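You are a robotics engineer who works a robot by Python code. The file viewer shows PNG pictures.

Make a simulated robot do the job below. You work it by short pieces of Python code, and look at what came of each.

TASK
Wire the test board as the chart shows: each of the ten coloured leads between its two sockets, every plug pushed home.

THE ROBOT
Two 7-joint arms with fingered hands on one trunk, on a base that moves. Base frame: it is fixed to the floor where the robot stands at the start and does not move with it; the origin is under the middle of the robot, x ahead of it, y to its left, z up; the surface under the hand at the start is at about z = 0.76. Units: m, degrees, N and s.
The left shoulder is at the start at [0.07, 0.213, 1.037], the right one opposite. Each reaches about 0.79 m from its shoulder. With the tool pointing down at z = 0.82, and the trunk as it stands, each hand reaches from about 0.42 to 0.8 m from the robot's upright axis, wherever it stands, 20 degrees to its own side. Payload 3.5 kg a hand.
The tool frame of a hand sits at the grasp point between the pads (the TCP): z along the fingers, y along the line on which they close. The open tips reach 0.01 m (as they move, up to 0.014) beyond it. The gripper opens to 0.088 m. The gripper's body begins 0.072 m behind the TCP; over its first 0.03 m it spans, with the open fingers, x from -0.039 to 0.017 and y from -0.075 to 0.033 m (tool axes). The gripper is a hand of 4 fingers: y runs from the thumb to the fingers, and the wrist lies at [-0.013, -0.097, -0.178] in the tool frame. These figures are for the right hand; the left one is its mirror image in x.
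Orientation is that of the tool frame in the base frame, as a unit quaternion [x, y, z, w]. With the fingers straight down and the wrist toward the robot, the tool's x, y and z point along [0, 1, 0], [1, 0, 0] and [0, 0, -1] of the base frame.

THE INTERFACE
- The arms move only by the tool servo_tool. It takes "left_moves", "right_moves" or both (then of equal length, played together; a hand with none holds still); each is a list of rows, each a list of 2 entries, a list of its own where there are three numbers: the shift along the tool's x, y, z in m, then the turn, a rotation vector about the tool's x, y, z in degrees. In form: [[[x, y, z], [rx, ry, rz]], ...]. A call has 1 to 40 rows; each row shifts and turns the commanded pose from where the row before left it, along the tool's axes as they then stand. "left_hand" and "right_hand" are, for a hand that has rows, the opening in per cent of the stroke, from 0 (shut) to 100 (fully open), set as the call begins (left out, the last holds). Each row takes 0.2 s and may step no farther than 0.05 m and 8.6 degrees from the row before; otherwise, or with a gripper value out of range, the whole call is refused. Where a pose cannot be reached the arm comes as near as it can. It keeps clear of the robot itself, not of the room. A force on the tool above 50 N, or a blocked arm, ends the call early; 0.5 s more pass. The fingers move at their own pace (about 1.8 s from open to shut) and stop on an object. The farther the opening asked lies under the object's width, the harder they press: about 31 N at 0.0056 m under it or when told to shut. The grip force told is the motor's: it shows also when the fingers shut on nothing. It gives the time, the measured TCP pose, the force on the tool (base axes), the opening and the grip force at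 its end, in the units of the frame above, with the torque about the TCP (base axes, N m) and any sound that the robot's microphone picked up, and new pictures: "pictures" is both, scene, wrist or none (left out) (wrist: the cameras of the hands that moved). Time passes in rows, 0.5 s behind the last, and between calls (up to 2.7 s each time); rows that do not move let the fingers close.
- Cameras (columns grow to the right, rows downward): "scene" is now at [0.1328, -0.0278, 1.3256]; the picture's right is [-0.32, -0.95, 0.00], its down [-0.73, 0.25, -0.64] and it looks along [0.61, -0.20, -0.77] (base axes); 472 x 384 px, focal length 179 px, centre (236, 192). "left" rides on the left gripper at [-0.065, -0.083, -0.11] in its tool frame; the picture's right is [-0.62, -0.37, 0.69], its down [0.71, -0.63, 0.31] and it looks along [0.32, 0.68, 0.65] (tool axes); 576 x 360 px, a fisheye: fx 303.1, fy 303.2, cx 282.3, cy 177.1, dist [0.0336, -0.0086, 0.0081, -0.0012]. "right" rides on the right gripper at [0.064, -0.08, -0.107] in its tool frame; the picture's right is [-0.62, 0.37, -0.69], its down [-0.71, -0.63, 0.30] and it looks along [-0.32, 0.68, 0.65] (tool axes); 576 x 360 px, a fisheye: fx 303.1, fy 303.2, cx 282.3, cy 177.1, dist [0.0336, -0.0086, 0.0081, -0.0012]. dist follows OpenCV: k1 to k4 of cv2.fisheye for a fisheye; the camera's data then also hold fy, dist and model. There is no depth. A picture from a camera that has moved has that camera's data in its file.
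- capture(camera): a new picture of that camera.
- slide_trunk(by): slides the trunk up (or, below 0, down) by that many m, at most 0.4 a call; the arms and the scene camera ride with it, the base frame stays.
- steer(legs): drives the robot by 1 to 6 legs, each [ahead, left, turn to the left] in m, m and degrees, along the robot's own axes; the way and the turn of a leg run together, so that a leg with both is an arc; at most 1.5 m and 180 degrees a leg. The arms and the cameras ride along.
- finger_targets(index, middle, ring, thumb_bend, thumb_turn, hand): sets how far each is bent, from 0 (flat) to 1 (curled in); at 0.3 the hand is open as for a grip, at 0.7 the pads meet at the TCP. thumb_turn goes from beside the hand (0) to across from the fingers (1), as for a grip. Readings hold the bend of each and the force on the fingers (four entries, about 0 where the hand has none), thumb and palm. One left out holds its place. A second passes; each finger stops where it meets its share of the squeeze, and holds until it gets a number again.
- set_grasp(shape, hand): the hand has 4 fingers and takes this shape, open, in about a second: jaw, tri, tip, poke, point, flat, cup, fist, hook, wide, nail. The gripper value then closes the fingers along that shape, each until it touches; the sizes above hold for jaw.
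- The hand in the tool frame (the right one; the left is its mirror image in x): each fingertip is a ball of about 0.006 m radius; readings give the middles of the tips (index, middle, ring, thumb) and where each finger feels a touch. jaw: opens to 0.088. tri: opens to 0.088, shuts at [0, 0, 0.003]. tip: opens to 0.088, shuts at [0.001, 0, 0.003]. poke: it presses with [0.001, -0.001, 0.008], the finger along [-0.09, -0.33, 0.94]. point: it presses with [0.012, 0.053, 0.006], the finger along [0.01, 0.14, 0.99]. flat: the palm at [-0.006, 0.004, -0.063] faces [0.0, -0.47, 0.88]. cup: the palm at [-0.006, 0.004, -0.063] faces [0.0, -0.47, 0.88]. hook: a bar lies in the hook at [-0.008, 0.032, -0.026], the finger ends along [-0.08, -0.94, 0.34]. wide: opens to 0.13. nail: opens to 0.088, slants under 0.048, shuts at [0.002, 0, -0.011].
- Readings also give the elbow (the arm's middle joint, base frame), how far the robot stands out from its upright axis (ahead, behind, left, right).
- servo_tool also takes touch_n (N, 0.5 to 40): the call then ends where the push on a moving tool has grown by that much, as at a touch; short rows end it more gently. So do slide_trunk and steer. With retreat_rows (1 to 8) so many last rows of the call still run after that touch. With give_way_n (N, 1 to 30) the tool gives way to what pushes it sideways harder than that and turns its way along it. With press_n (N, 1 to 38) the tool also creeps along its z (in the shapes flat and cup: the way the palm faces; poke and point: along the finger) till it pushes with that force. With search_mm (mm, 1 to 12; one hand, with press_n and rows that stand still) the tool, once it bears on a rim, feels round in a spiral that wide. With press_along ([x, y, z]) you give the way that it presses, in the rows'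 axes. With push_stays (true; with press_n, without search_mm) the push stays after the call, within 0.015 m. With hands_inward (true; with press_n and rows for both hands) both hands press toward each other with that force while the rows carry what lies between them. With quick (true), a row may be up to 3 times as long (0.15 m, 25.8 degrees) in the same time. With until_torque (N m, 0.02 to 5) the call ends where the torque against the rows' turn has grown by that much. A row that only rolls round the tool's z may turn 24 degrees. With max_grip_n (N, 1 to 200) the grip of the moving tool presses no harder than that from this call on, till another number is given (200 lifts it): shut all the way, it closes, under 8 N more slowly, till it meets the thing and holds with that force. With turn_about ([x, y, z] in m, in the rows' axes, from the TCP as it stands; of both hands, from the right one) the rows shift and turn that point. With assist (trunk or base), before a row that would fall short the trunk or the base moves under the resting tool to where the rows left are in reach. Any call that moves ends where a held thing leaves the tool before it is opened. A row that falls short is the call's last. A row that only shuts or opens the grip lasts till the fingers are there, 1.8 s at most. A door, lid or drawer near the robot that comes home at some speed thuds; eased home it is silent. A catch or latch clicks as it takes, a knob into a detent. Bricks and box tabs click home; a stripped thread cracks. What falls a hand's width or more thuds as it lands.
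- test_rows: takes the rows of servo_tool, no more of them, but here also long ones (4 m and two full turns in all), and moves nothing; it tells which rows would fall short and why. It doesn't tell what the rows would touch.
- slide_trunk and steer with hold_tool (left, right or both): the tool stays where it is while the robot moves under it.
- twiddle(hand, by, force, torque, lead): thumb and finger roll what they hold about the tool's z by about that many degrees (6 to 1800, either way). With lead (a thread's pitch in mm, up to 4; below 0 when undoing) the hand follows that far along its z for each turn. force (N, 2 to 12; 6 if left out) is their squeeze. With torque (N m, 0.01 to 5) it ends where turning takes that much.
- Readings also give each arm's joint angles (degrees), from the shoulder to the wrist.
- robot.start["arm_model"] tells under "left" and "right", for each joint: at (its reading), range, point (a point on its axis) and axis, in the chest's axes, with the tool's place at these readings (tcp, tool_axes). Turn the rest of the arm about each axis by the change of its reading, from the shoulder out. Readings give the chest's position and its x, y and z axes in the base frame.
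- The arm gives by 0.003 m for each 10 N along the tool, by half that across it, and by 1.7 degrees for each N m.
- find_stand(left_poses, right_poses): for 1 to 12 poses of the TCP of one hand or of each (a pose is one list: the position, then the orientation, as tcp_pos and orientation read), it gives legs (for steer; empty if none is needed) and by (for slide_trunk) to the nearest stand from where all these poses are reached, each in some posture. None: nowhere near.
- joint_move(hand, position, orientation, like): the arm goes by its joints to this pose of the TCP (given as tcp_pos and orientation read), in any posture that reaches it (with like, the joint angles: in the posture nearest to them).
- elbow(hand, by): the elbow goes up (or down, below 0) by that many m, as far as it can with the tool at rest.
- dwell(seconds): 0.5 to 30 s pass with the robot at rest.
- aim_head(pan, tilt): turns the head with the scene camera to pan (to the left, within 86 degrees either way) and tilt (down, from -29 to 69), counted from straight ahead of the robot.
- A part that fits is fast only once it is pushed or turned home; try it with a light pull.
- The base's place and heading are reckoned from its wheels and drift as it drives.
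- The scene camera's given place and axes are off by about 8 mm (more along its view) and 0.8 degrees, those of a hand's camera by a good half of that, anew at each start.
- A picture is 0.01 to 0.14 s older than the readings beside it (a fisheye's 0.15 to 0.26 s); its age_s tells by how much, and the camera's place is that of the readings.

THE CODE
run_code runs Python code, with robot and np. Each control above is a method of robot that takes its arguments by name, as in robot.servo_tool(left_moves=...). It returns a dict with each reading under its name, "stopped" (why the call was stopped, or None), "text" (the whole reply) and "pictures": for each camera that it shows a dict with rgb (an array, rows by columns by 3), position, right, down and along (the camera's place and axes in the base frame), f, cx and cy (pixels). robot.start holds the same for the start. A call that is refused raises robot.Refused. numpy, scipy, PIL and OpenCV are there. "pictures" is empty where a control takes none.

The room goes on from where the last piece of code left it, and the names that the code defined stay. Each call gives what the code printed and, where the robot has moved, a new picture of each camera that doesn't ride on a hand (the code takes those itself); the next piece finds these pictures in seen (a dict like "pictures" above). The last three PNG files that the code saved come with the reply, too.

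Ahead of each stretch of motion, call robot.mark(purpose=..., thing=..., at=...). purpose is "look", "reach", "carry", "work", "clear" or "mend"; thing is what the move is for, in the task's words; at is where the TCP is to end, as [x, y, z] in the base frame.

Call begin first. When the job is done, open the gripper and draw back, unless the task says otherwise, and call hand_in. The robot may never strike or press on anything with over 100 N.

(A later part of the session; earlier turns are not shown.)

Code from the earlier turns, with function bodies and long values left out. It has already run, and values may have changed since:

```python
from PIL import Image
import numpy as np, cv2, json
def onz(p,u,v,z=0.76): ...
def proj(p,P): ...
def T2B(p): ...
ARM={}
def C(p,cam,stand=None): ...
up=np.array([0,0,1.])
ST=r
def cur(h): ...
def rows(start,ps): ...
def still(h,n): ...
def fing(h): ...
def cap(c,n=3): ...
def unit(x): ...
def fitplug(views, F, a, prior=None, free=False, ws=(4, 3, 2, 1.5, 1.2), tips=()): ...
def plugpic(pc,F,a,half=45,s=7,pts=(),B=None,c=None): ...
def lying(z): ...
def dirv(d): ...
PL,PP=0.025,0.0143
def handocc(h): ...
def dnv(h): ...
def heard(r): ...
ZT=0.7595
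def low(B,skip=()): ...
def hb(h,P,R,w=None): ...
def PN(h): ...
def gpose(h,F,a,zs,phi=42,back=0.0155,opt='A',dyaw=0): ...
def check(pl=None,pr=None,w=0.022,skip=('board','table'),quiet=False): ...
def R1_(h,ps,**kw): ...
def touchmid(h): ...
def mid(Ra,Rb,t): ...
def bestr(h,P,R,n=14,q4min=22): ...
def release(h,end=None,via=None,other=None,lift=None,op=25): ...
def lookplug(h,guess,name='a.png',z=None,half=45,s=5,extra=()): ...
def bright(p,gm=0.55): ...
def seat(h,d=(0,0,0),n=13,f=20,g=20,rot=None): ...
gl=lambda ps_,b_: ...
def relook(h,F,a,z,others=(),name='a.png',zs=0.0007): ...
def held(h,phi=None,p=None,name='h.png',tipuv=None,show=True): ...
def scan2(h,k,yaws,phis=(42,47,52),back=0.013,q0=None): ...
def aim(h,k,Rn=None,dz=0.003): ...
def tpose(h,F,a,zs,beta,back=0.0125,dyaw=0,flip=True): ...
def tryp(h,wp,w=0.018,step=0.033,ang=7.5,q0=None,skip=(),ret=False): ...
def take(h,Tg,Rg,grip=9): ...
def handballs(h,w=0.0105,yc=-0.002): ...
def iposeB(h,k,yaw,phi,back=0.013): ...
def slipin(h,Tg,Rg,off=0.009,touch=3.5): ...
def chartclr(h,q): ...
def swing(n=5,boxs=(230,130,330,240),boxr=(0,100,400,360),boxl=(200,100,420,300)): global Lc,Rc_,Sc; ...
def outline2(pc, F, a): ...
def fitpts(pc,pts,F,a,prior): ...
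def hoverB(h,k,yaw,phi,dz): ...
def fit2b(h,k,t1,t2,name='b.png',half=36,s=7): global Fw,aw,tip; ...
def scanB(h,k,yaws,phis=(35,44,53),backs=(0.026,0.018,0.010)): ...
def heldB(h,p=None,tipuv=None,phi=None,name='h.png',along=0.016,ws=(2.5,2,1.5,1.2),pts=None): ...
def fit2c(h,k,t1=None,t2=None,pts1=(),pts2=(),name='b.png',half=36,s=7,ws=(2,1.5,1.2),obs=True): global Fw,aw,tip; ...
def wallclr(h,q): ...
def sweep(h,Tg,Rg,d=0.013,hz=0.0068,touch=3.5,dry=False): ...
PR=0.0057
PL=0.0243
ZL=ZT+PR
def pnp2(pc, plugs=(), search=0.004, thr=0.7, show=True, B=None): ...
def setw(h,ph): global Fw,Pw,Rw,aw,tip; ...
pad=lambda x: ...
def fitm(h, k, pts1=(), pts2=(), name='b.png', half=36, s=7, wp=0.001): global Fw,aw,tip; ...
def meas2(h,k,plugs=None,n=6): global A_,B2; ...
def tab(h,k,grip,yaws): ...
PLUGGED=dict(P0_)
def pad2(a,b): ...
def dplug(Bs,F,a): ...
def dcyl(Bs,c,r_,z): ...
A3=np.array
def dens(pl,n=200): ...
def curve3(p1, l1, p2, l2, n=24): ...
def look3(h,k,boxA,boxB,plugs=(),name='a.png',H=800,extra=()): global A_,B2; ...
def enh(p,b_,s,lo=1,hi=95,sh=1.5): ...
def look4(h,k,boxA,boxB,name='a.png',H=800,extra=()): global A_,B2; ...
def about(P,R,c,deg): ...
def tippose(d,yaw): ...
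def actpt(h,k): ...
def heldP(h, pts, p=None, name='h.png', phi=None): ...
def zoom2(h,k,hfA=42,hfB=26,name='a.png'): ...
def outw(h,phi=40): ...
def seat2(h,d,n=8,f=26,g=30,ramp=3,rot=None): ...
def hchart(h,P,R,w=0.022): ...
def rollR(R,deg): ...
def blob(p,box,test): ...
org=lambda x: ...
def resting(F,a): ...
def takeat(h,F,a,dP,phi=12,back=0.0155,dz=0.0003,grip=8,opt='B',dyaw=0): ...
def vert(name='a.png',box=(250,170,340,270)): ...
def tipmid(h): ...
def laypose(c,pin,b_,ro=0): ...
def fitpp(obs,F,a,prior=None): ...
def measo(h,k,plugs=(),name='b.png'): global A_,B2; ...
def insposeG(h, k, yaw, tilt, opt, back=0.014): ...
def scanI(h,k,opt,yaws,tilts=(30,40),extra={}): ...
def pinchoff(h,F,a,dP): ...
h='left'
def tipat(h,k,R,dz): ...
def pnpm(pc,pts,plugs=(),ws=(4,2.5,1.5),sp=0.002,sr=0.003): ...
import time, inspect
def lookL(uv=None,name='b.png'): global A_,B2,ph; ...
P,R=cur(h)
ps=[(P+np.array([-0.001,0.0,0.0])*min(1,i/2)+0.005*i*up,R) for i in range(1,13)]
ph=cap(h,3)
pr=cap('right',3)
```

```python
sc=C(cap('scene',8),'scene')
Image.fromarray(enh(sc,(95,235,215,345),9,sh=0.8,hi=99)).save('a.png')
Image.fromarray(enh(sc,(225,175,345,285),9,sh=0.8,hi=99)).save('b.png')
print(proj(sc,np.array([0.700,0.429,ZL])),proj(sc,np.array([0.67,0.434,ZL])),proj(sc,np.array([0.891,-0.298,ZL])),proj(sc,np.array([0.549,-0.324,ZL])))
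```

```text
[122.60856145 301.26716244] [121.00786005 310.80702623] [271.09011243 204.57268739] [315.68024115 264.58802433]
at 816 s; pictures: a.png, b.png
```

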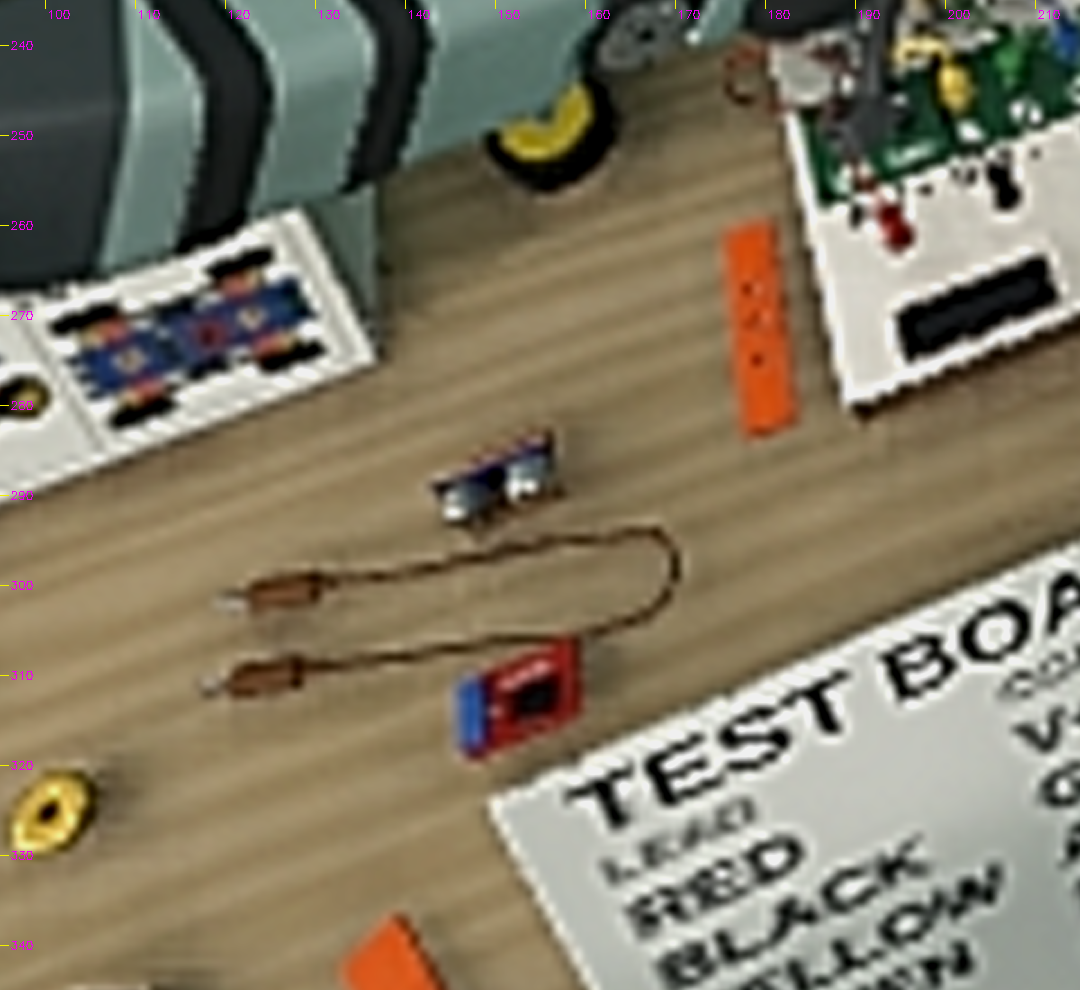

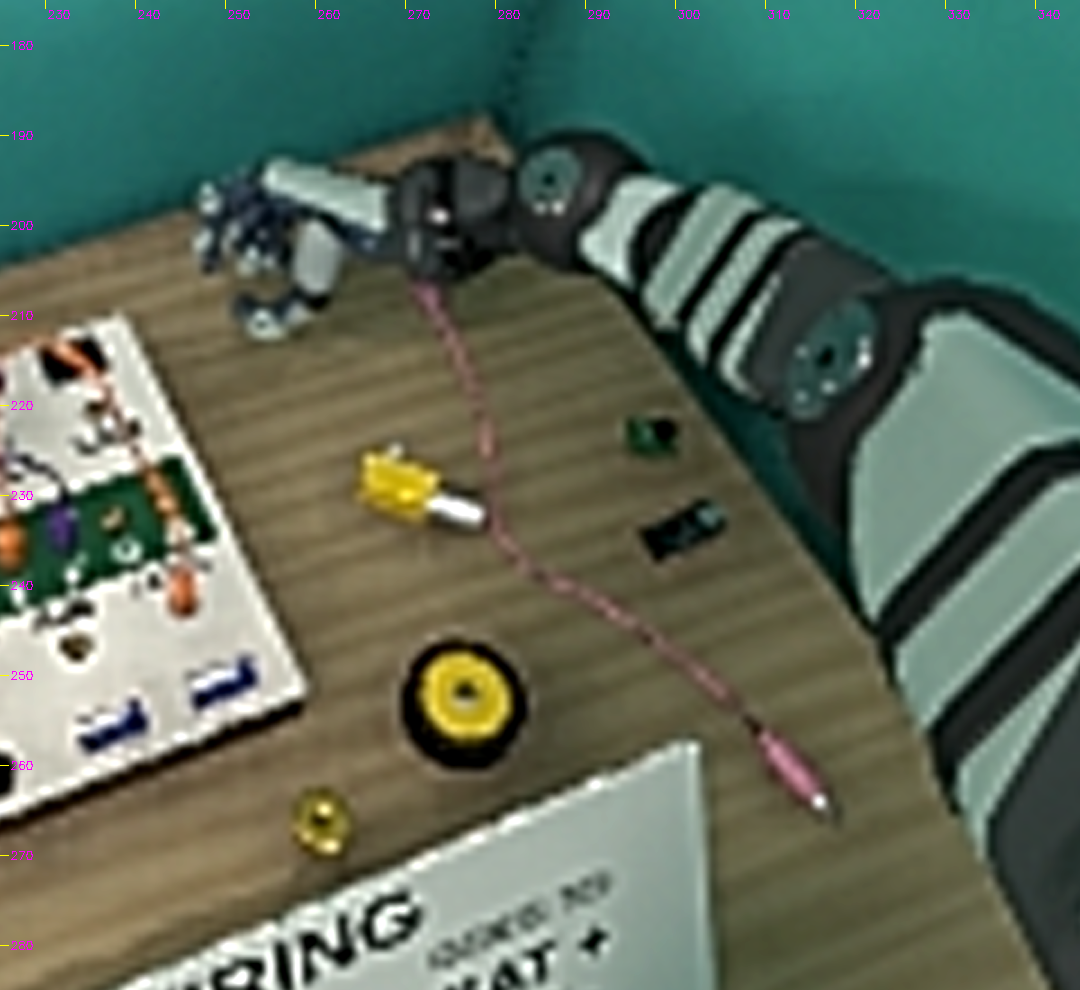

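```python
t0=time.time()
for opt in 'BA':
    scanI('left','AIM',opt,range(-120,61,15),tilts=(30,40))
print(time.time()-t0)
```

```text
AIM l B -120 | t30 D 0.003/11 arm 0.088 | t40 D -0.005/11
AIM l B -105 | t30 sAIM -0.000/17 | t40 sAIM -0.000/17
AIM l B  -90 | t30 sAIM -0.002/17 | t40 BEEP -0.003/7
AIM l B  -75 | t30 sAIM -0.001/17 | t40 BEEP -0.007/11
AIM l B  -60 | t30 BEEP -0.000/11 | t40 BEEP -0.003/11
AIM l B  -45 | t30 sAIM 0.005/19 arm -0.068 | t40 sAIM 0.003/19 arm -0.012
AIM l B  -30 | t30 sAIM 0.005/41 arm -0.049 | t40 sAIM -0.000/40
AIM l B  -15 | t30 sAIM 0.001/41 arm -1.000 | t40 sAIM -0.003/40
AIM l B    0 | t30 sAIM -0.004/44 | t40 sAIM -0.005/44
AIM l B   15 | t30 sAIM -0.006/44 | t40 sAIM -0.009/44
AIM l B   30 | t30 sAIM -0.006/44 | t40 sAIM -0.010/44
AIM l B   45 | t30 sAIM -0.006/44 | t40 sAIM -0.009/44
AIM l B   60 | t30 sAIM -0.004/44 | t40 sAIM -0.005/44
AIM l A -120 | t30 sAIM 0.010/26 arm -1.000 | t40 PAN 0.003/12 arm -1.000
AIM l A -105 | t30 sAIM 0.006/26 arm -1.000 | t40 sAIM 0.006/26 arm -1.000
AIM l A  -90 | t30 sAIM 0.004/26 arm -1.000 | t40 sAIM 0.004/26 arm -1.000
AIM l A  -75 | t30 sAIM 0.004/26 arm -1.000 | t40 A -0.001/12
AIM l A  -60 | t30 sAIM 0.005/28 arm 0.090 | t40 sAIM 0.003/28 arm 0.090
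AIM l A  -45 | t30 sAIM 0.007/28 arm 0.052 | t40 sAIM 0.004/28 arm -1.000
AIM l A  -30 | t30 sAIM 0.010/28 arm 0.019 | t40 sAIM 0.007/28 arm 0.031
AIM l A  -15 | t30 BEEP 0.011/19 arm 0.096 | t40 BEEP 0.010/19 arm 0.072
AIM l A    0 | t30 BEEP 0.011/17 arm 0.071 | t40 BEEP 0.011/17 arm 0.044
AIM l A   15 | t30 CATCH 0.011/29 arm 0.049 | t40 CATCH 0.011/29 arm 0.022
AIM l A   30 | t30 CATCH 0.009/29 arm -0.034 | t40 CATCH 0.007/29 arm -0.027
AIM l A   45 | t30 sAIM 0.005/19 arm -0.065 | t40 sAIM 0.003/19 arm -0.069
AIM l A   60 | t30 sAIM 0.002/17 arm -1.000 | t40 sAIM 0.001/19 arm -0.021
3.0943076610565186
at 816 s; pictures: none, as the robot has not moved
```

```python
t0=time.time()
for opt in 'BA':
    scanI('right','AIM',opt,range(0,151,15),tilts=(30,40))
for opt in 'BA':
    scanI('right','G',opt,range(0,151,15),tilts=(30,40))
print(time.time()-t0)
```

```text
AIM r B    0 | t30 sAIM -0.004/44 | t40 sAIM -0.006/44
AIM r B   15 | t30 sAIM 0.001/41 arm 0.023 | t40 sAIM -0.003/40
AIM r B   30 | t30 sAIM 0.005/41 arm 0.010 | t40 sAIM -0.000/40
AIM r B   45 | t30 sAIM 0.005/19 arm 0.005 | t40 sAIM 0.003/19 arm -0.012
AIM r B   60 | t30 CATCH 0.000/11 arm 0.001 | t40 CATCH -0.002/11
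AIM r B   75 | t30 CATCH -0.001/11 | t40 CATCH -0.008/11
AIM r B   90 | t30 sAIM -0.002/17 | t40 CATCH -0.003/7
AIM r B  105 | t30 sAIM -0.000/17 | t40 CATCH -0.001/7
AIM r B  120 | t30 sAIM 0.003/17 arm 0.082 | t40 CATCH 0.003/5 arm 0.073
AIM r B  135 | t30 F 0.001/11 arm 0.099 | t40 F -0.001/11
AIM r B  150 | t30 F -0.001/11 | t40 F -0.009/11
AIM r A    0 | t30 CATCH 0.012/17 arm 0.071 | t40 CATCH 0.012/17 arm 0.044
AIM r A   15 | t30 CATCH 0.011/19 arm 0.098 | t40 CATCH 0.010/19 arm 0.072
AIM r A   30 | t30 sAIM 0.010/28 arm 0.114 | t40 sAIM 0.007/28 arm 0.094
AIM r A   45 | t30 sAIM 0.007/28 arm 0.118 | t40 sAIM 0.004/28 arm 0.102
AIM r A   60 | t30 sAIM 0.005/28 arm 0.104 | t40 sAIM 0.003/28 arm 0.090
AIM r A   75 | t30 sAIM 0.004/26 arm 0.106 | t40 sAIM 0.003/28 arm 0.096
AIM r A   90 | t30 sAIM 0.004/26 arm 0.099 | t40 sAIM 0.004/26 arm 0.086
AIM r A  105 | t30 sAIM 0.006/26 arm 0.087 | t40 sAIM 0.006/26 arm -1.000
AIM r A  120 | t30 sAIM 0.010/26 arm 0.073 | t40 F 0.006/22 arm -1.000
AIM r A  135 | t30 E 0.011/20 arm 0.069 | t40 CATCH 0.007/31 arm -1.000
AIM r A  150 | t30 CATCH 0.009/29 arm -1.000 | t40 E 0.006/22 arm -1.000
G r B    0 | t30 F -0.012/17 | t40 F -0.012/17
G r B   15 | t30 F -0.006/17 | t40 F -0.006/17
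G r B   30 | t30 F 0.001/17 arm 0.064 | t40 CATCH -0.001/7
G r B   45 | t30 F 0.007/16 arm 0.052 | t40 CATCH 0.003/5 arm 0.034
G r B   60 | t30 CATCH 0.012/22 arm 0.038 | t40 CATCH 0.006/22 arm 0.051
G r B   75 | t30 CATCH 0.011/20 arm 0.058 | t40 CATCH 0.008/22 arm 0.041
G r B   90 | t30 CATCH 0.010/19 arm 0.072 | t40 CATCH 0.010/19 arm 0.064
G r B  105 | t30 CATCH 0.011/17 arm 0.091 | t40 CATCH 0.011/17 arm 0.079
G r B  120 | t30 F 0.013/24 arm 0.102 | t40 F 0.013/24 arm 0.083
G r B  135 | t30 F 0.010/24 arm 0.097 | t40 F 0.010/24 arm 0.069
G r B  150 | t30 F 0.005/25 arm 0.084 | t40 F 0.006/25 arm -1.000
G r A    0 | t30 F -0.009/26 | t40 F -0.007/26
G r A   15 | t30 F -0.002/26 | t40 F -0.000/26
G r A   30 | t30 F 0.002/44 arm 0.106 | t40 F 0.005/25 arm 0.097
G r A   45 | t30 F 0.003/44 arm 0.099 | t40 CATCH 0.006/9 arm 0.089
G r A   60 | t30 F 0.007/44 arm 0.090 | t40 CATCH 0.006/31 arm 0.079
G r A   75 | t30 CATCH 0.009/29 arm -1.000 | t40 CATCH 0.006/29 arm -1.000
G r A   90 | t30 F 0.011/41 arm -1.000 | t40 CATCH 0.010/29 arm -1.000
G r A  105 | t30 F 0.013/41 arm -1.000 | t40 CATCH 0.016/28 arm -1.000
G r A  120 | t30 F 0.013/15 arm -1.000 | t40 F 0.013/15 arm -1.000
G r A  135 | t30 F 0.008/16 arm -1.000 | t40 F 0.008/16 arm -1.000
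G r A  150 | t30 F 0.002/17 arm -1.000 | t40 F 0.002/16 arm -1.000
6.154873847961426
at 816 s; pictures: none, as the robot has not moved
```

```python
old=dict(PLUGGED); PLUGGED['G']='brown'
for yaw in (-135,-128,-120,-112,-105):
    for ti in (25,30,35):
        P,R=insposeG('left','AIM',yaw,ti,'B',back=0.015); lo=low(hb('left',P,R,0.012),('table',)); ms=sorted(lo,key=lambda x:lo[x][0])[:4]
        b=bestr('left',P,R,n=6,q4min=20)
        print(yaw,ti,[(m,round(lo[m][0]*1e3,1),lo[m][1]) for m in ms],round(b[0],3),None if b[1] is None else np.round(b[1]))
PLUGGED.clear(); PLUGGED.update(old)
n1=onz(sc,122.6,301.5,ZL); r1=onz(sc,130.4,300.0,ZL); n2=onz(sc,120.6,310.9,ZL); r2=onz(sc,128.4,309.3,ZL)
G_=[]
for n,r_ in ((n1,r1),(n2,r2)):
    a=unit(n-r_); F,a,q=fitplug([(sc,None)],n,a,prior=lying(ZL),ws=(1.5,1.2,1.0)); G_.append((F,a)); print(np.round(n,4),np.round(F,4),np.degrees(np.arctan2(a[1],a[0])),q)
print(ST['left_joint angles'],ARM['left']['rng'])
```

```text
-135 25 [('E', 3.8, 44), ('board', 8.1, 17), ('sAIM', 9.5, 17), ('F', 11.1, 38)] 0.104 [ 74.   4.  51.  72.   3.   3. -54.]
-135 30 [('E', 0.8, 11), ('board', 8.0, 17), ('D', 9.1, 11), ('sAIM', 9.6, 17)] 0.1 [ 73.   5.  51.  69.   1.  -3. -54.]
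-135 35 [('E', -2.0, 11), ('D', 5.3, 11), ('board', 7.8, 17), ('F', 9.6, 38)] 0.11 [ 81. -18.  -1.  60. -40.   5.  -7.]
-128 25 [('E', 4.6, 44), ('sAIM', 6.9, 17), ('board', 8.1, 17), ('D', 10.1, 11)] 0.099 [ 74.   5.  51.  75.   4.  11. -50.]
-128 30 [('E', 4.1, 44), ('D', 5.0, 11), ('sAIM', 7.0, 17), ('board', 8.0, 17)] 0.095 [ 72.   6.  52.  73.   1.   6. -50.]
-128 35 [('D', 0.3, 11), ('E', 3.8, 11), ('sAIM', 7.1, 17), ('board', 7.8, 17)] 0.109 [ 83. -15.   6.  67. -34.  10.  -9.]
-120 25 [('sAIM', 4.5, 17), ('E', 7.3, 44), ('board', 8.1, 17), ('D', 8.4, 11)] 0.092 [ 74.   5.  51.  79.   4.  20. -44.]
-120 30 [('D', 3.3, 11), ('sAIM', 4.6, 17), ('E', 7.1, 44), ('board', 8.0, 17)] 0.088 [ 72.   7.  52.  77.   0.  15. -45.]
-120 35 [('D', -1.5, 11), ('sAIM', 4.7, 17), ('E', 7.0, 44), ('board', 7.8, 17)] 0.102 [ 85. -19.   4.  73. -31.  21.  -1.]
-112 25 [('sAIM', 2.7, 17), ('board', 8.1, 17), ('D', 9.6, 11), ('E', 10.5, 38)] 0.084 [ 74.   4.  51.  81.   6.  28. -37.]
-112 30 [('sAIM', 2.8, 17), ('D', 5.4, 11), ('board', 8.0, 17), ('E', 9.4, 38)] 0.08 [ 71.   7.  52.  80.   1.  24. -39.]
-112 35 [('D', 1.9, 11), ('sAIM', 2.8, 17), ('BEEP', 5.8, 5), ('board', 7.8, 17)] 0.075 [ 69.   9.  53.  79.  -4.  20. -41.]
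-105 25 [('sAIM', 1.5, 17), ('board', 8.1, 17), ('E', 11.3, 38), ('BEEP', 11.6, 39)] 0.071 [ 74.   3.  51.  82.   9.  35. -30.]
-105 30 [('sAIM', 1.5, 17), ('board', 8.0, 17), ('BEEP', 9.5, 7), ('D', 9.7, 11)] 0.073 [ 71.   6.  52.  82.   2.  32. -34.]
-105 35 [('sAIM', 1.6, 17), ('BEEP', 5.0, 7), ('D', 7.6, 11), ('board', 7.8, 17)] 0.076 [ 87. -19.  11.  81. -17.  34.   9.]
[0.6992 0.429  0.7652] [0.6992 0.4265 0.7652] 77.71602652173706 [(35, 35)]
[0.6702 0.4354 0.7652] [0.6696 0.4328 0.7652] 77.37088071771036 [(36, 36)]
[80.8, 14.3, 58.1, 80.6, 3.7, 13.8, -135.5] [[ -66.  170.]
 [ -23.  147.]
 [-147.  147.]
 [   2.  144.]
 [ -84.   84.]
 [-115.  115.]
 [-172.  172.]]
at 816 s; pictures: none, as the robot has not moved
```

```python
def capd(B,F,a):
    o=[]
    for s0,s1,r_ in ((-PL,0,PR),(-PL-0.0085,-PL,0.003),(0,PP,0.0017)):
        d=B[:,:3]-F; s=np.clip(d@a,s0,s1); perp=np.linalg.norm(d-np.outer(d@a,a),axis=1)-r_; ax_=np.abs(d@a-s)
        o.append(np.where(ax_>0,np.hypot(np.maximum(perp,0),ax_),perp)-B[:,3])
    o=np.min(o,0); return round(float(o.min())*1e3,1),int(o.argmin())
for i in (0,1):
    F,a=G_[i]
    for phi in (36,44):
        for dy in (-35,-20,0,20,35):
            P,R=gpose('left',F,a,ZT,phi,0.0165,'B',dy); B=hb('left',P,R,0.019); lo=low(B); ms=sorted(lo,key=lambda x:lo[x][0])[1:3]
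            b=bestr('left',P,R,n=5,q4min=20)
            print(i,phi,dy,'twin',capd(B,*G_[1-i]),[(m,round(lo[m][0]*1e3,1),lo[m][1]) for m in ms],'camz %.3f'%(B[12,2]-0.017-ZT),'chart',hchart('left',P,R),round(b[0],3),None if b[1] is None else np.round(b[1]))
```

```text
0 36 -35 twin (-8.2, 17) [('sonar2', 7.6, 9), ('redmod', 48.9, 12)] camz 0.034 chart (0.125, 12) 0.128 [  75.   23.  -13.   97.  -67.   56. -115.]
0 36 -20 twin (-12.3, 17) [('sonar2', 4.8, 9), ('redmod', 22.9, 12)] camz 0.034 chart (0.088, 12) 0.095 [ 80.  19.  -8. 103. -41.  69. -86.]
0 36 0 twin (-12.1, 17) [('redmod', 5.0, 12), ('sonar2', 6.6, 9)] camz 0.034 chart (0.049, 12) 0.056 [ 78.  28.  24. 103.  31.  72. -37.]
0 36 20 twin (-9.3, 17) [('redmod', 7.2, 12), ('sonar2', 13.0, 5)] camz 0.034 chart (0.049, 12) 0.039 [  39.   49.   78.   99.  -27.   84. -120.]
0 36 35 twin (-5.1, 17) [('sonar2', 5.9, 23), ('redmod', 32.1, 12)] camz 0.034 chart (0.077, 12) 0.05 [  29.   45.   98.   95.  -17.   93. -114.]
0 44 -35 twin (-8.4, 17) [('sonar2', 5.9, 9), ('redmod', 39.7, 4)] camz 0.018 chart (0.117, 0) 0.115 [  69.   22.  -11.   94.  -77.   64. -129.]
0 44 -20 twin (-12.5, 17) [('sonar2', 0.1, 9), ('redmod', 18.7, 12)] camz 0.018 chart (0.084, 12) 0.078 [  75.   21.   -3.  101.  -48.   76. -102.]
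0 44 0 twin (-12.2, 17) [('table', -1.1, 17), ('sonar2', 1.3, 9)] camz 0.018 chart (0.043, 12) 0.036 [ 68.  34.  41. 100.  41.  81. -46.]
0 44 20 twin (-9.4, 17) [('redmod', 0.8, 12), ('sonar2', 4.1, 5)] camz 0.018 chart (0.046, 12) 0.027 [  43.   45.   72.   96.  -24.   92. -118.]
0 44 35 twin (-4.9, 17) [('table', -1.1, 17), ('redmod', 32.0, 12)] camz 0.018 chart (0.076, 12) 0.045 [  33.   41.   93.   90.  -15.   99. -115.]
1 36 -35 twin (3.7, 26) [('sonar2', 20.8, 29), ('redmod', 33.2, 9)] camz 0.034 chart (0.131, 0) 0.131 [  71.   30.   -8.   99.  -75.   52. -130.]
1 36 -20 twin (-0.4, 26) [('sonar2', 20.7, 29), ('redmod', 39.5, 9)] camz 0.034 chart (0.096, 12) 0.101 [  73.   25.   -7.  103.  -66.   68. -112.]
1 36 0 twin (-4.8, 26) [('sonar2', 15.7, 9), ('redmod', 25.4, 12)] camz 0.034 chart (0.053, 12) 0.059 [ 76.  35.  21. 108.   0.  78. -66.]
1 36 20 twin (-4.8, 26) [('redmod', 4.6, 12), ('sonar2', 19.1, 9)] camz 0.034 chart (0.03, 12) 0.029 [  44.   50.   64.  103.  -41.   86. -124.]
1 36 35 twin (-4.0, 26) [('redmod', 11.9, 12), ('sonar2', 22.6, 5)] camz 0.034 chart (0.049, 12) 0.03 [  31.   48.   89.  100.  -23.   95. -112.]
1 44 -35 twin (4.0, 26) [('sonar2', 20.4, 29), ('redmod', 27.0, 9)] camz 0.018 chart (0.12, 0) 0.121 [149. 139. -16. 105. -13.  17. 158.]
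1 44 -20 twin (-0.9, 26) [('sonar2', 18.9, 29), ('redmod', 30.4, 5)] camz 0.018 chart (0.091, 12) -1 None
1 44 0 twin (-5.5, 26) [('sonar2', 11.8, 9), ('redmod', 21.3, 12)] camz 0.018 chart (0.048, 12) 0.041 [ 69.  37.  26. 105. -16.  86. -90.]
1 44 20 twin (-5.7, 26) [('table', -1.1, 17), ('sonar2', 13.9, 9)] camz 0.018 chart (0.026, 12) 0.012 [  48.   44.   57.   99.  -39.   94. -122.]
1 44 35 twin (-5.0, 26) [('redmod', 8.4, 12), ('sonar2', 13.2, 5)] camz 0.018 chart (0.048, 12) 0.024 [  34.   44.   86.   95.  -20.  101. -113.]
at 816 s; pictures: none, as the robot has not moved
```

```python
h='left'; F,a=G_[1]
Tg,Rg=gpose(h,F,a,ZT,39,0.0175,'B',-27); P,R=cur(h)
Hv=Tg+0.04*up
wp=[(P,R),(P+np.array([-0.01,0.03,0.07]),mid(R,Rg,0.1)),(A3([0.79,0.22,0.965]),mid(R,Rg,0.5)),(A3([0.70,0.39,0.90]),mid(R,Rg,0.92)),(Hv,Rg)]
ps,Q=tryp(h,wp,ret=True)
print(np.round(Q[::3]))
t=robot.test_rows(left_moves=rows(cur(h),ps+[(Tg,Rg)]))['text']; print(t[:400])
print(check(pl=ps) is None)
```

```text
19 rows {'chart': 0.056} {} end [  57.   62.   39.  113.  -59.   44. -161.] lim [75. 39. 86.  9. 25. 65.  6.] dq 11 
[[  83.   16.   59.   84.    6.   16. -133.]
 [  91.   26.   61.  102.   14.   27. -125.]
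 [  95.   42.   59.  119.   16.   40. -121.]
 [  95.   58.   53.  130.   10.   48. -126.]
 [  85.   75.   46.  135.  -16.   49. -151.]
 [  71.   74.   40.  129.  -45.   47. -166.]
 [  57.   62.   39.  113.  -59.   44. -161.]]
every row is in reach
left fingertips at the last pose, as now bent (base frame): [[0.765, 0.202, 0.764], [0.746, 0.211, 0.791], [0.75, 0.218, 0.806], [0.747, 0.228, 0.764]]
left 19 rows; near: {} end q [  57.   62.   39.  113.  -59.   44. -161.] 
arm gap 0.185
False
at 816 s; pictures: scene
```

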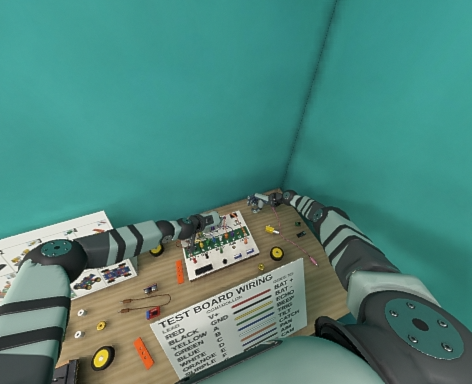

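```python
robot.mark(purpose='reach',thing='brown lead plug',at=list(T2B(Tg)))
r=R1_(h,ps+[ps[-1]],left_hand=27)
out,pc=lookplug(h,G_,half=50,s=5)
```

```text
t 821.1 stopped None base [0.3113, 0.0254, -18.6] chest [0.3166, 0.0237, 1.2589]
left T [0.675  0.42   0.7992] F [0.4, -0.2, 0.7] w 0.0236 gf 0.0 q [56.2, 62.5, 39.5, 112.6, -58.6, 43.6, -161.6] elbT [0.496 0.566 1.156]
  err left [ 2.2 -1.   0.5] [ 0.1  0.1 -0.4]
[0.7029 0.4251 0.7651] yaw 81.5 [(27, 25)]
[0.6738 0.4317 0.7652] yaw 78.1 [(30, 30)]
at 821 s; pictures: scene, a.png
```

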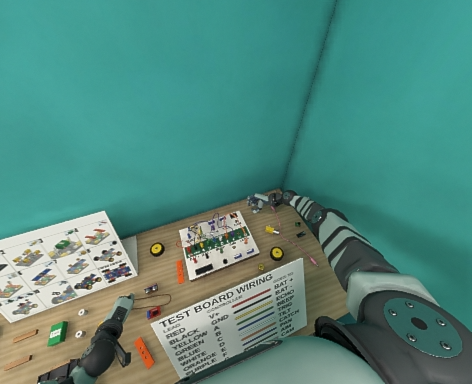

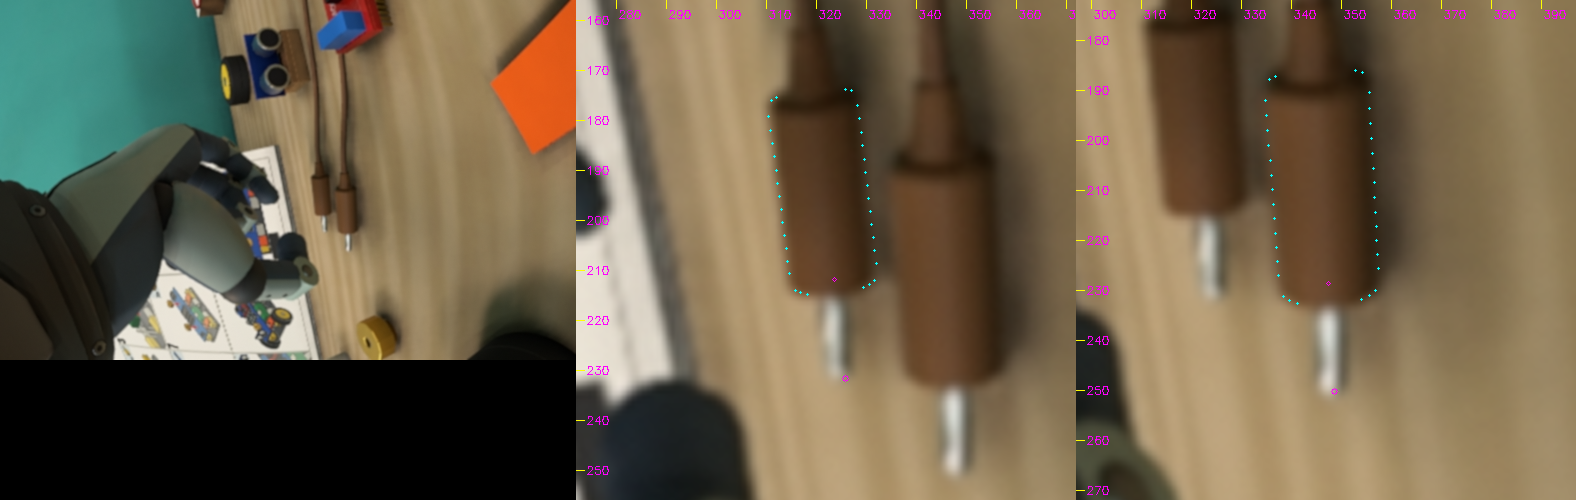

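```python
F,a=out[1]; F=F+np.array([-0.0008,0.0002,0]); a=dirv(77.8); pc1=pc
Tg,Rg=gpose(h,F,a,ZT,39,0.0175,'B',-27)
ok=take(h,Tg,Rg,grip=8); print(ok,outw(h) if touchmid(h) is not None else None)
p=cap(h,4); Image.fromarray(enh(C(p,h),(220,140,360,290),6,sh=0.6,hi=98)).save('a.png')
```

```text
t 823.5 stopped stopped in row 9 (left hand): the force on the tool changed by as much as was asked; the commanded pose now lies on the row's line, as far along as the tool got base [0.3113, 0.0254, -18.6] chest [0.3166, 0.0237, 1.2588]
left T [0.6752 0.4208 0.7632] F [-0.6, 0.0, -0.4] w 0.0244 gf 0.0 q [51.7, 56.3, 39.8, 103.2, -59.8, 44.0, -155.6] elbT [0.508 0.548 1.131]
  err left [-1.1  0.6 12.5] [-0.2 -0.2  0.1]
touch z of pinch 0.7702 vs plan 0.7657
left ff [0.4, 0.0, 0.0, 0.0, 0.0, 0.0] tips [-0.0019, 0.0173, -0.011] [-0.0021, -0.0189, -0.0114] ['left_touch: [[0.0001, 0.0324, -0.0144], -, -, -]']
STOPPED HIGH
False None
at 824 s; pictures: scene, a.png
```

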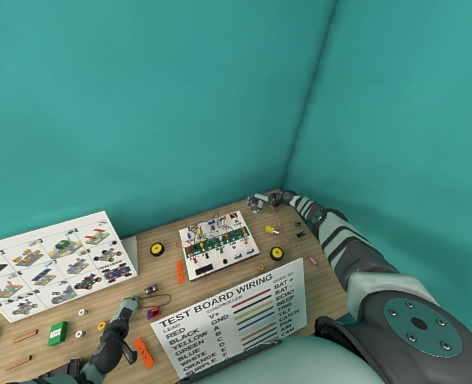

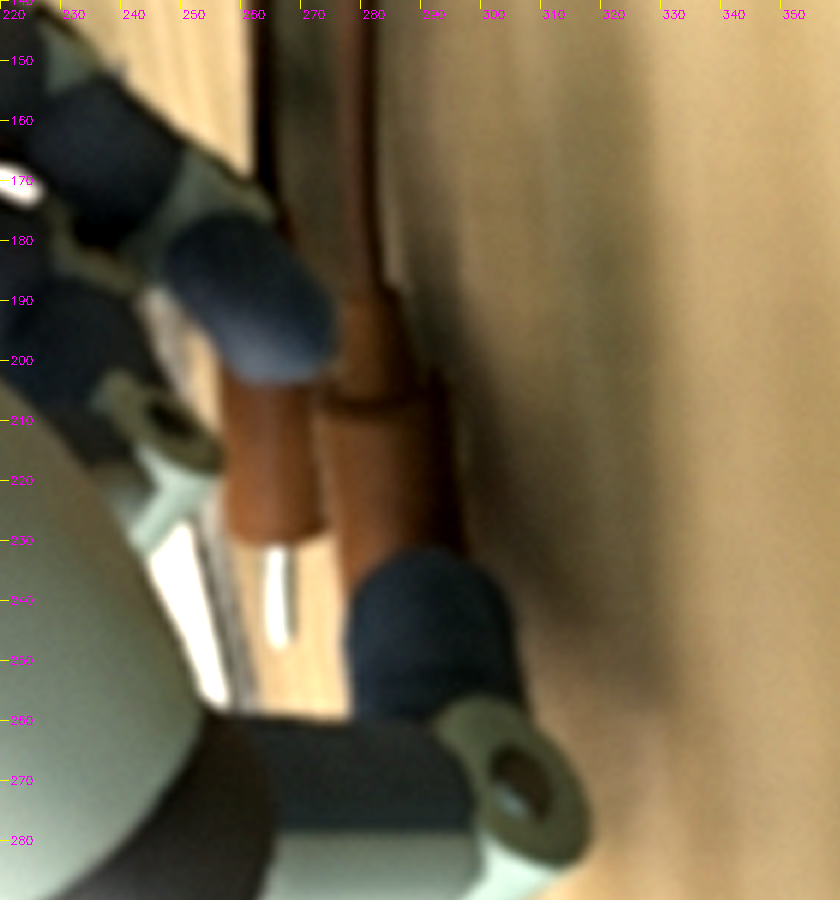

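```python
pc2=C(p,h); B_=handocc(h); P,R=cur(h)
res_=[]
for F0,a0 in out:
    F1,a1,q=fitplug([(pc2,B_),(pc1,None)],F0,a0,prior=lambda F,a:[(F[2]-ZL)/0.001,a[2]/0.005],ws=(3,2,1.5,1.2)); res_.append((F1,a1)); print(np.round(F1,4),np.degrees(np.arctan2(a1[1],a1[0])),q)
F1,a1=res_[1]; n1=np.cross(a1,up)
for i in (0,3):
    t=P+R@np.array(ST['left_fingertips'][i]); print(i,'along %.1f side %.1f z %.1f'%((t-F1)@a1*1e3,(t-F1)@n1*1e3,(t-F1)[2]*1e3))
t=P+R@np.array([0.0001,0.0324,-0.0144]); print('touch along %.1f side %.1f z %.1f'%((t-F1)@a1*1e3,(t-F1)@n1*1e3,(t-F1)[2]*1e3),'twin side',(res_[0][0]-F1)@n1*1e3,(res_[0][0]-F1)@a1*1e3)
Image.fromarray(np.hstack([plugpic(bright(pc2),*res_[1],45,7,B=B_),plugpic(bright(pc2),*res_[0],45,7,B=B_)])).save('a.png')
```

```text
[0.7076 0.4259 0.7634] 78.39155597112743 [(7, 5), (30, 29)]
[0.6723 0.4311 0.7663] 77.0223219638544 [(15, 15), (28, 27)]
0 along -24.5 side 16.9 z 4.4
3 along -8.9 side -15.7 z 4.4
touch along -31.7 side 30.2 z 8.4 twin side 35.596974035866786 2.921851275490216
at 824 s; pictures: a.png
```

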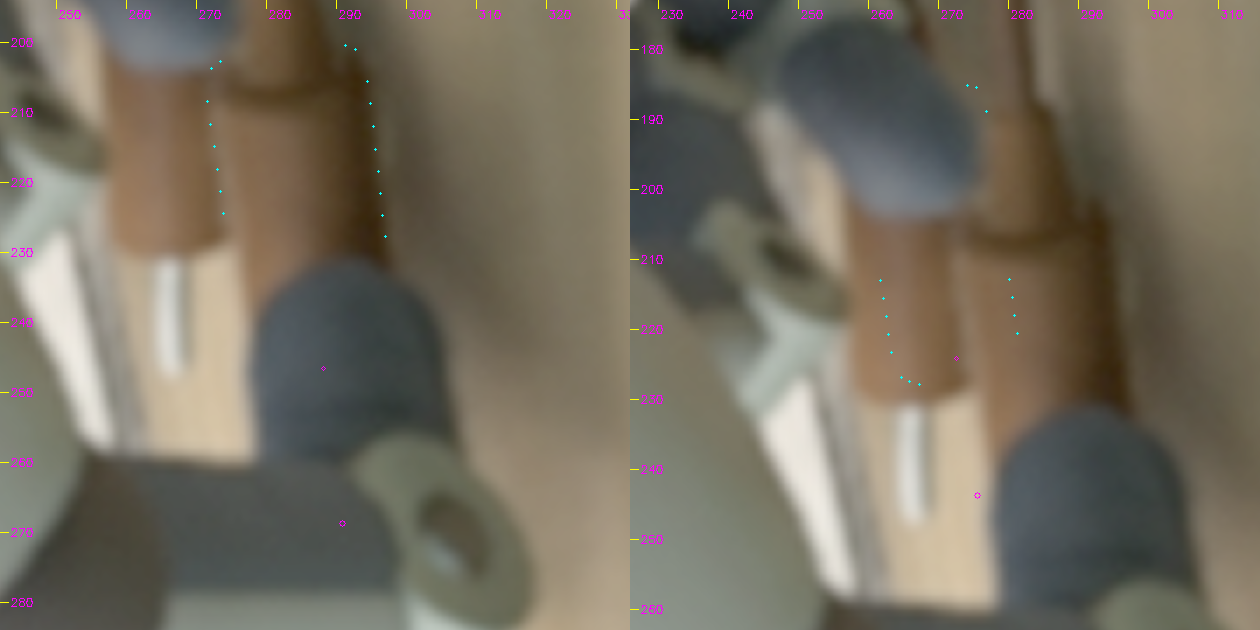

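```python
P,R=cur(h); sh=-0.001*n1+0.0005*a1
ps=[(P+sh,R)]*2+[(P+sh-0.0015*i*up,R) for i in range(1,7)]
r=R1_(h,ps,left_hand=21,touch_n=3); fing(h); print('pinch z',(cur(h)[0]+cur(h)[1]@PN(h))[2])
p=cap(h,4); Image.fromarray(enh(C(p,h),(220,140,360,290),6,sh=0.6,hi=98)).save('a.png')
```

```text
t 825.0 stopped stopped in row 4 (left hand): the force on the tool changed by as much as was asked; the commanded pose now lies on the row's line, as far along as the tool got base [0.3113, 0.0254, -18.6] chest [0.3166, 0.0236, 1.2589]
left T [0.6758 0.4224 0.7625] F [-0.9, -0.2, 0.3] w 0.0206 gf 0.0 q [51.8, 56.5, 39.7, 103.2, -59.8, 43.9, -155.5] elbT [0.513 0.546 1.131]
  err left [1.5 0.9 8.3] [0. 0. 0.]
left ff [0.0, 0.0, 0.0, 0.0, 0.0, 0.0] tips [-0.0022, 0.0157, -0.0097] [-0.0019, -0.0166, -0.0109] []
pinch z 0.7695010861588727
at 825 s; pictures: scene, a.png
```

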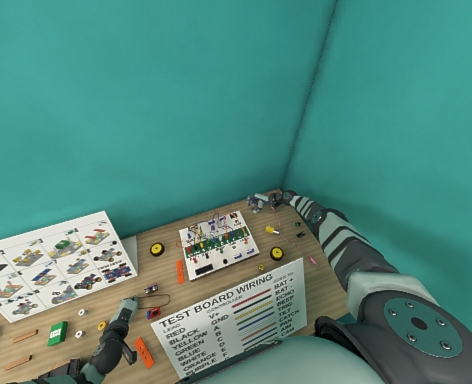

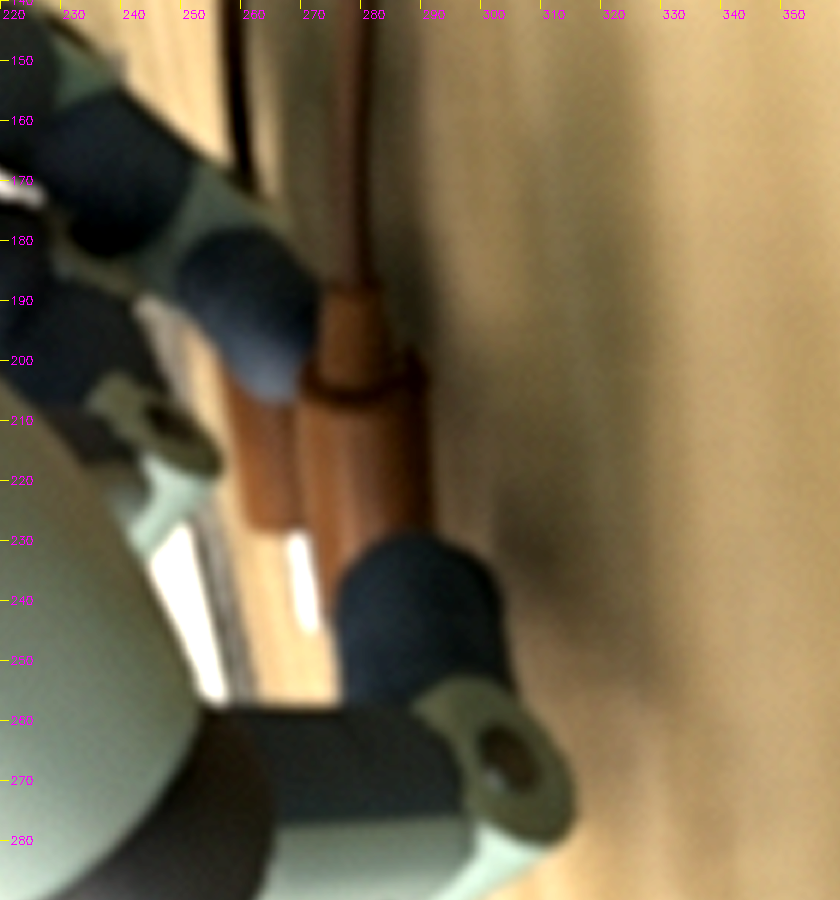

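```python
P,R=cur(h)
r=R1_(h,still(h,5),press_n=2.5,press_along=dnv(h)); fing(h); print('pinch z',(cur(h)[0]+cur(h)[1]@PN(h))[2])
p=cap(h,4); Image.fromarray(enh(C(p,h),(220,140,360,290),6,sh=0.6,hi=98)).save('a.png')
```

```text
t 826.8 stopped None base [0.3113, 0.0254, -18.6] chest [0.3163, 0.0235, 1.2589]
left T [0.6737 0.4218 0.7596] F [-0.1, 0.1, 2.2] w 0.0197 gf 0.0 q [51.4, 56.1, 39.6, 102.6, -59.9, 43.8, -155.1] elbT [0.511 0.544 1.131]
  err left [-2.1 -0.6 -2.9] [0. 0. 0.]
left ff [1.2, 0.1, 0.0, 0.0, 1.5, 0.0] tips [-0.0031, 0.0153, -0.0094] [-0.0014, -0.016, -0.0121] ['left_touch: [[-0.0038, 0.0109, -0.0039], -, -, [-0.0064, -0.0126, -0.0048]]']
pinch z 0.7666010861588728
at 827 s; pictures: scene, a.png
```

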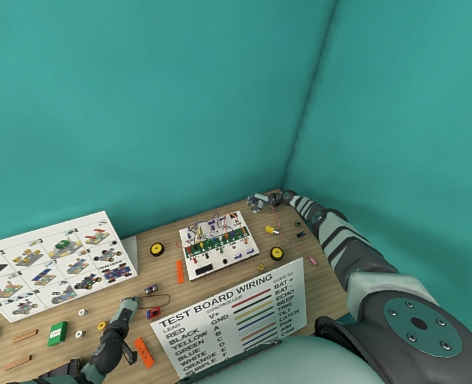

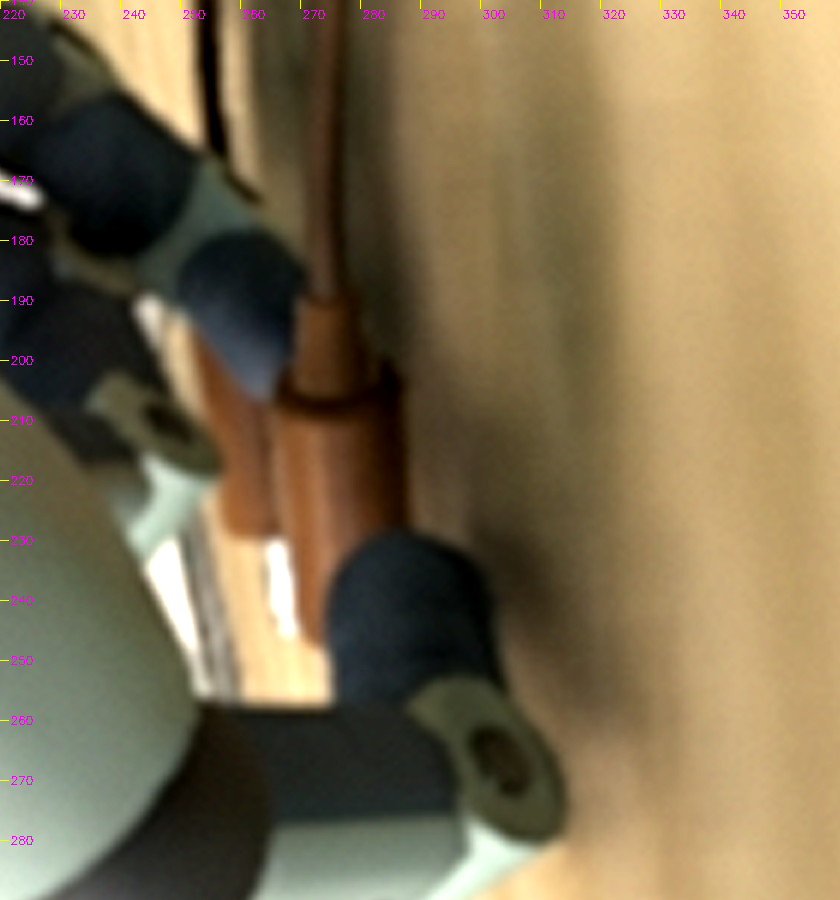

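```python
P,R=cur(h)
r=R1_(h,[(P+0.0016*a1,R)]*4,left_hand=0,max_grip_n=8,press_n=2.2,press_along=dnv(h)); fing(h); print(outw(h) if touchmid(h) is not None else None)
p=cap(h,4); Image.fromarray(enh(C(p,h),(220,140,360,290),6,sh=0.6,hi=98)).save('a.png')
```

```text
t 828.2 stopped None base [0.3113, 0.0254, -18.6] chest [0.3166, 0.0236, 1.2588]
left T [0.6749 0.4224 0.7595] F [0.2, -0.5, 0.7] w 0.0101 gf 3.6 q [51.6, 56.3, 39.5, 102.5, -59.6, 43.6, -154.8] elbT [0.513 0.546 1.132]
  err left [ 0.8 -1.  -0.1] [0.  0.1 0. ]
left ff [3.8, 0.0, 0.0, 0.0, 3.9, 0.0] tips [-0.0025, 0.0092, -0.0121] [-0.0022, -0.0119, -0.0116] ['left_touch: [[-0.0029, 0.0056, -0.0109], -, -, [-0.0011, -0.0084, -0.0086]]']
[ 1.6 -1.4]
at 828 s; pictures: scene, a.png
```

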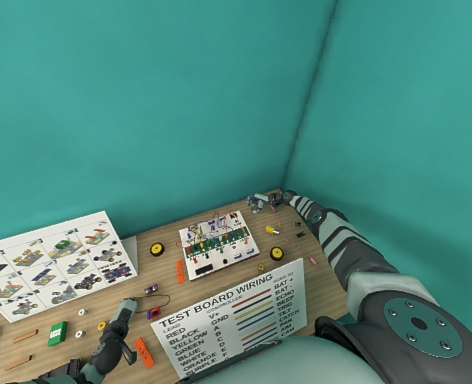

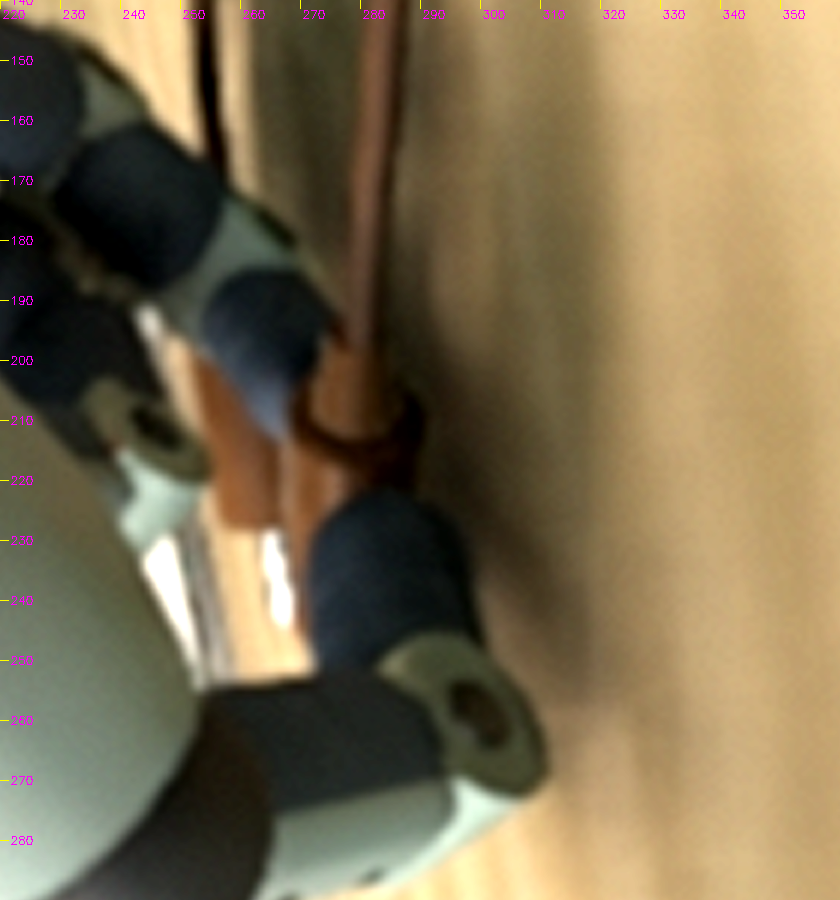

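```python
P,R=cur(h)
robot.mark(purpose='carry',thing='brown lead',at=list(T2B(A3([0.87,-0.06,1.17]))))
r=R1_(h,[(P,R),(P,R),(P+0.004*up,R),(P+0.011*up,R),(P+0.02*up,R)],left_hand=0,max_grip_n=11); fing(h); print(outw(h) if touchmid(h) is not None else None)
p=cap(h,5); Image.fromarray(enh(C(p,h),(220,140,360,290),6,sh=0.6,hi=98)).save('a.png')
heldB(h,p,phi=39,along=0.016)
```

```text
t 829.7 stopped None base [0.3113, 0.0254, -18.6] chest [0.3166, 0.0237, 1.2589]
left T [0.6751 0.4245 0.7812] F [-0.7, 0.3, 0.1] w 0.0074 gf 4.7 q [54.7, 59.4, 38.4, 107.8, -60.0, 43.9, -158.0] elbT [0.512 0.557 1.146]
  err left [0.2 2.1 1.7] [ 0.  -0.1  0.1]
left ff [3.7, 0.0, 0.0, 0.0, 3.7, 0.0] tips [-0.0027, 0.0082, -0.0107] [-0.0019, -0.0138, -0.0116] ['left_touch: [[-0.004, 0.0035, -0.0098], -, -, [-0.0003, -0.0076, -0.0095]]']
[ 1.1 -1.1]
phiB 41.8 skew 0.2 off -0.1 along 15.3 [(8, 8)]
at 830 s; pictures: scene, a.png, h.png
```

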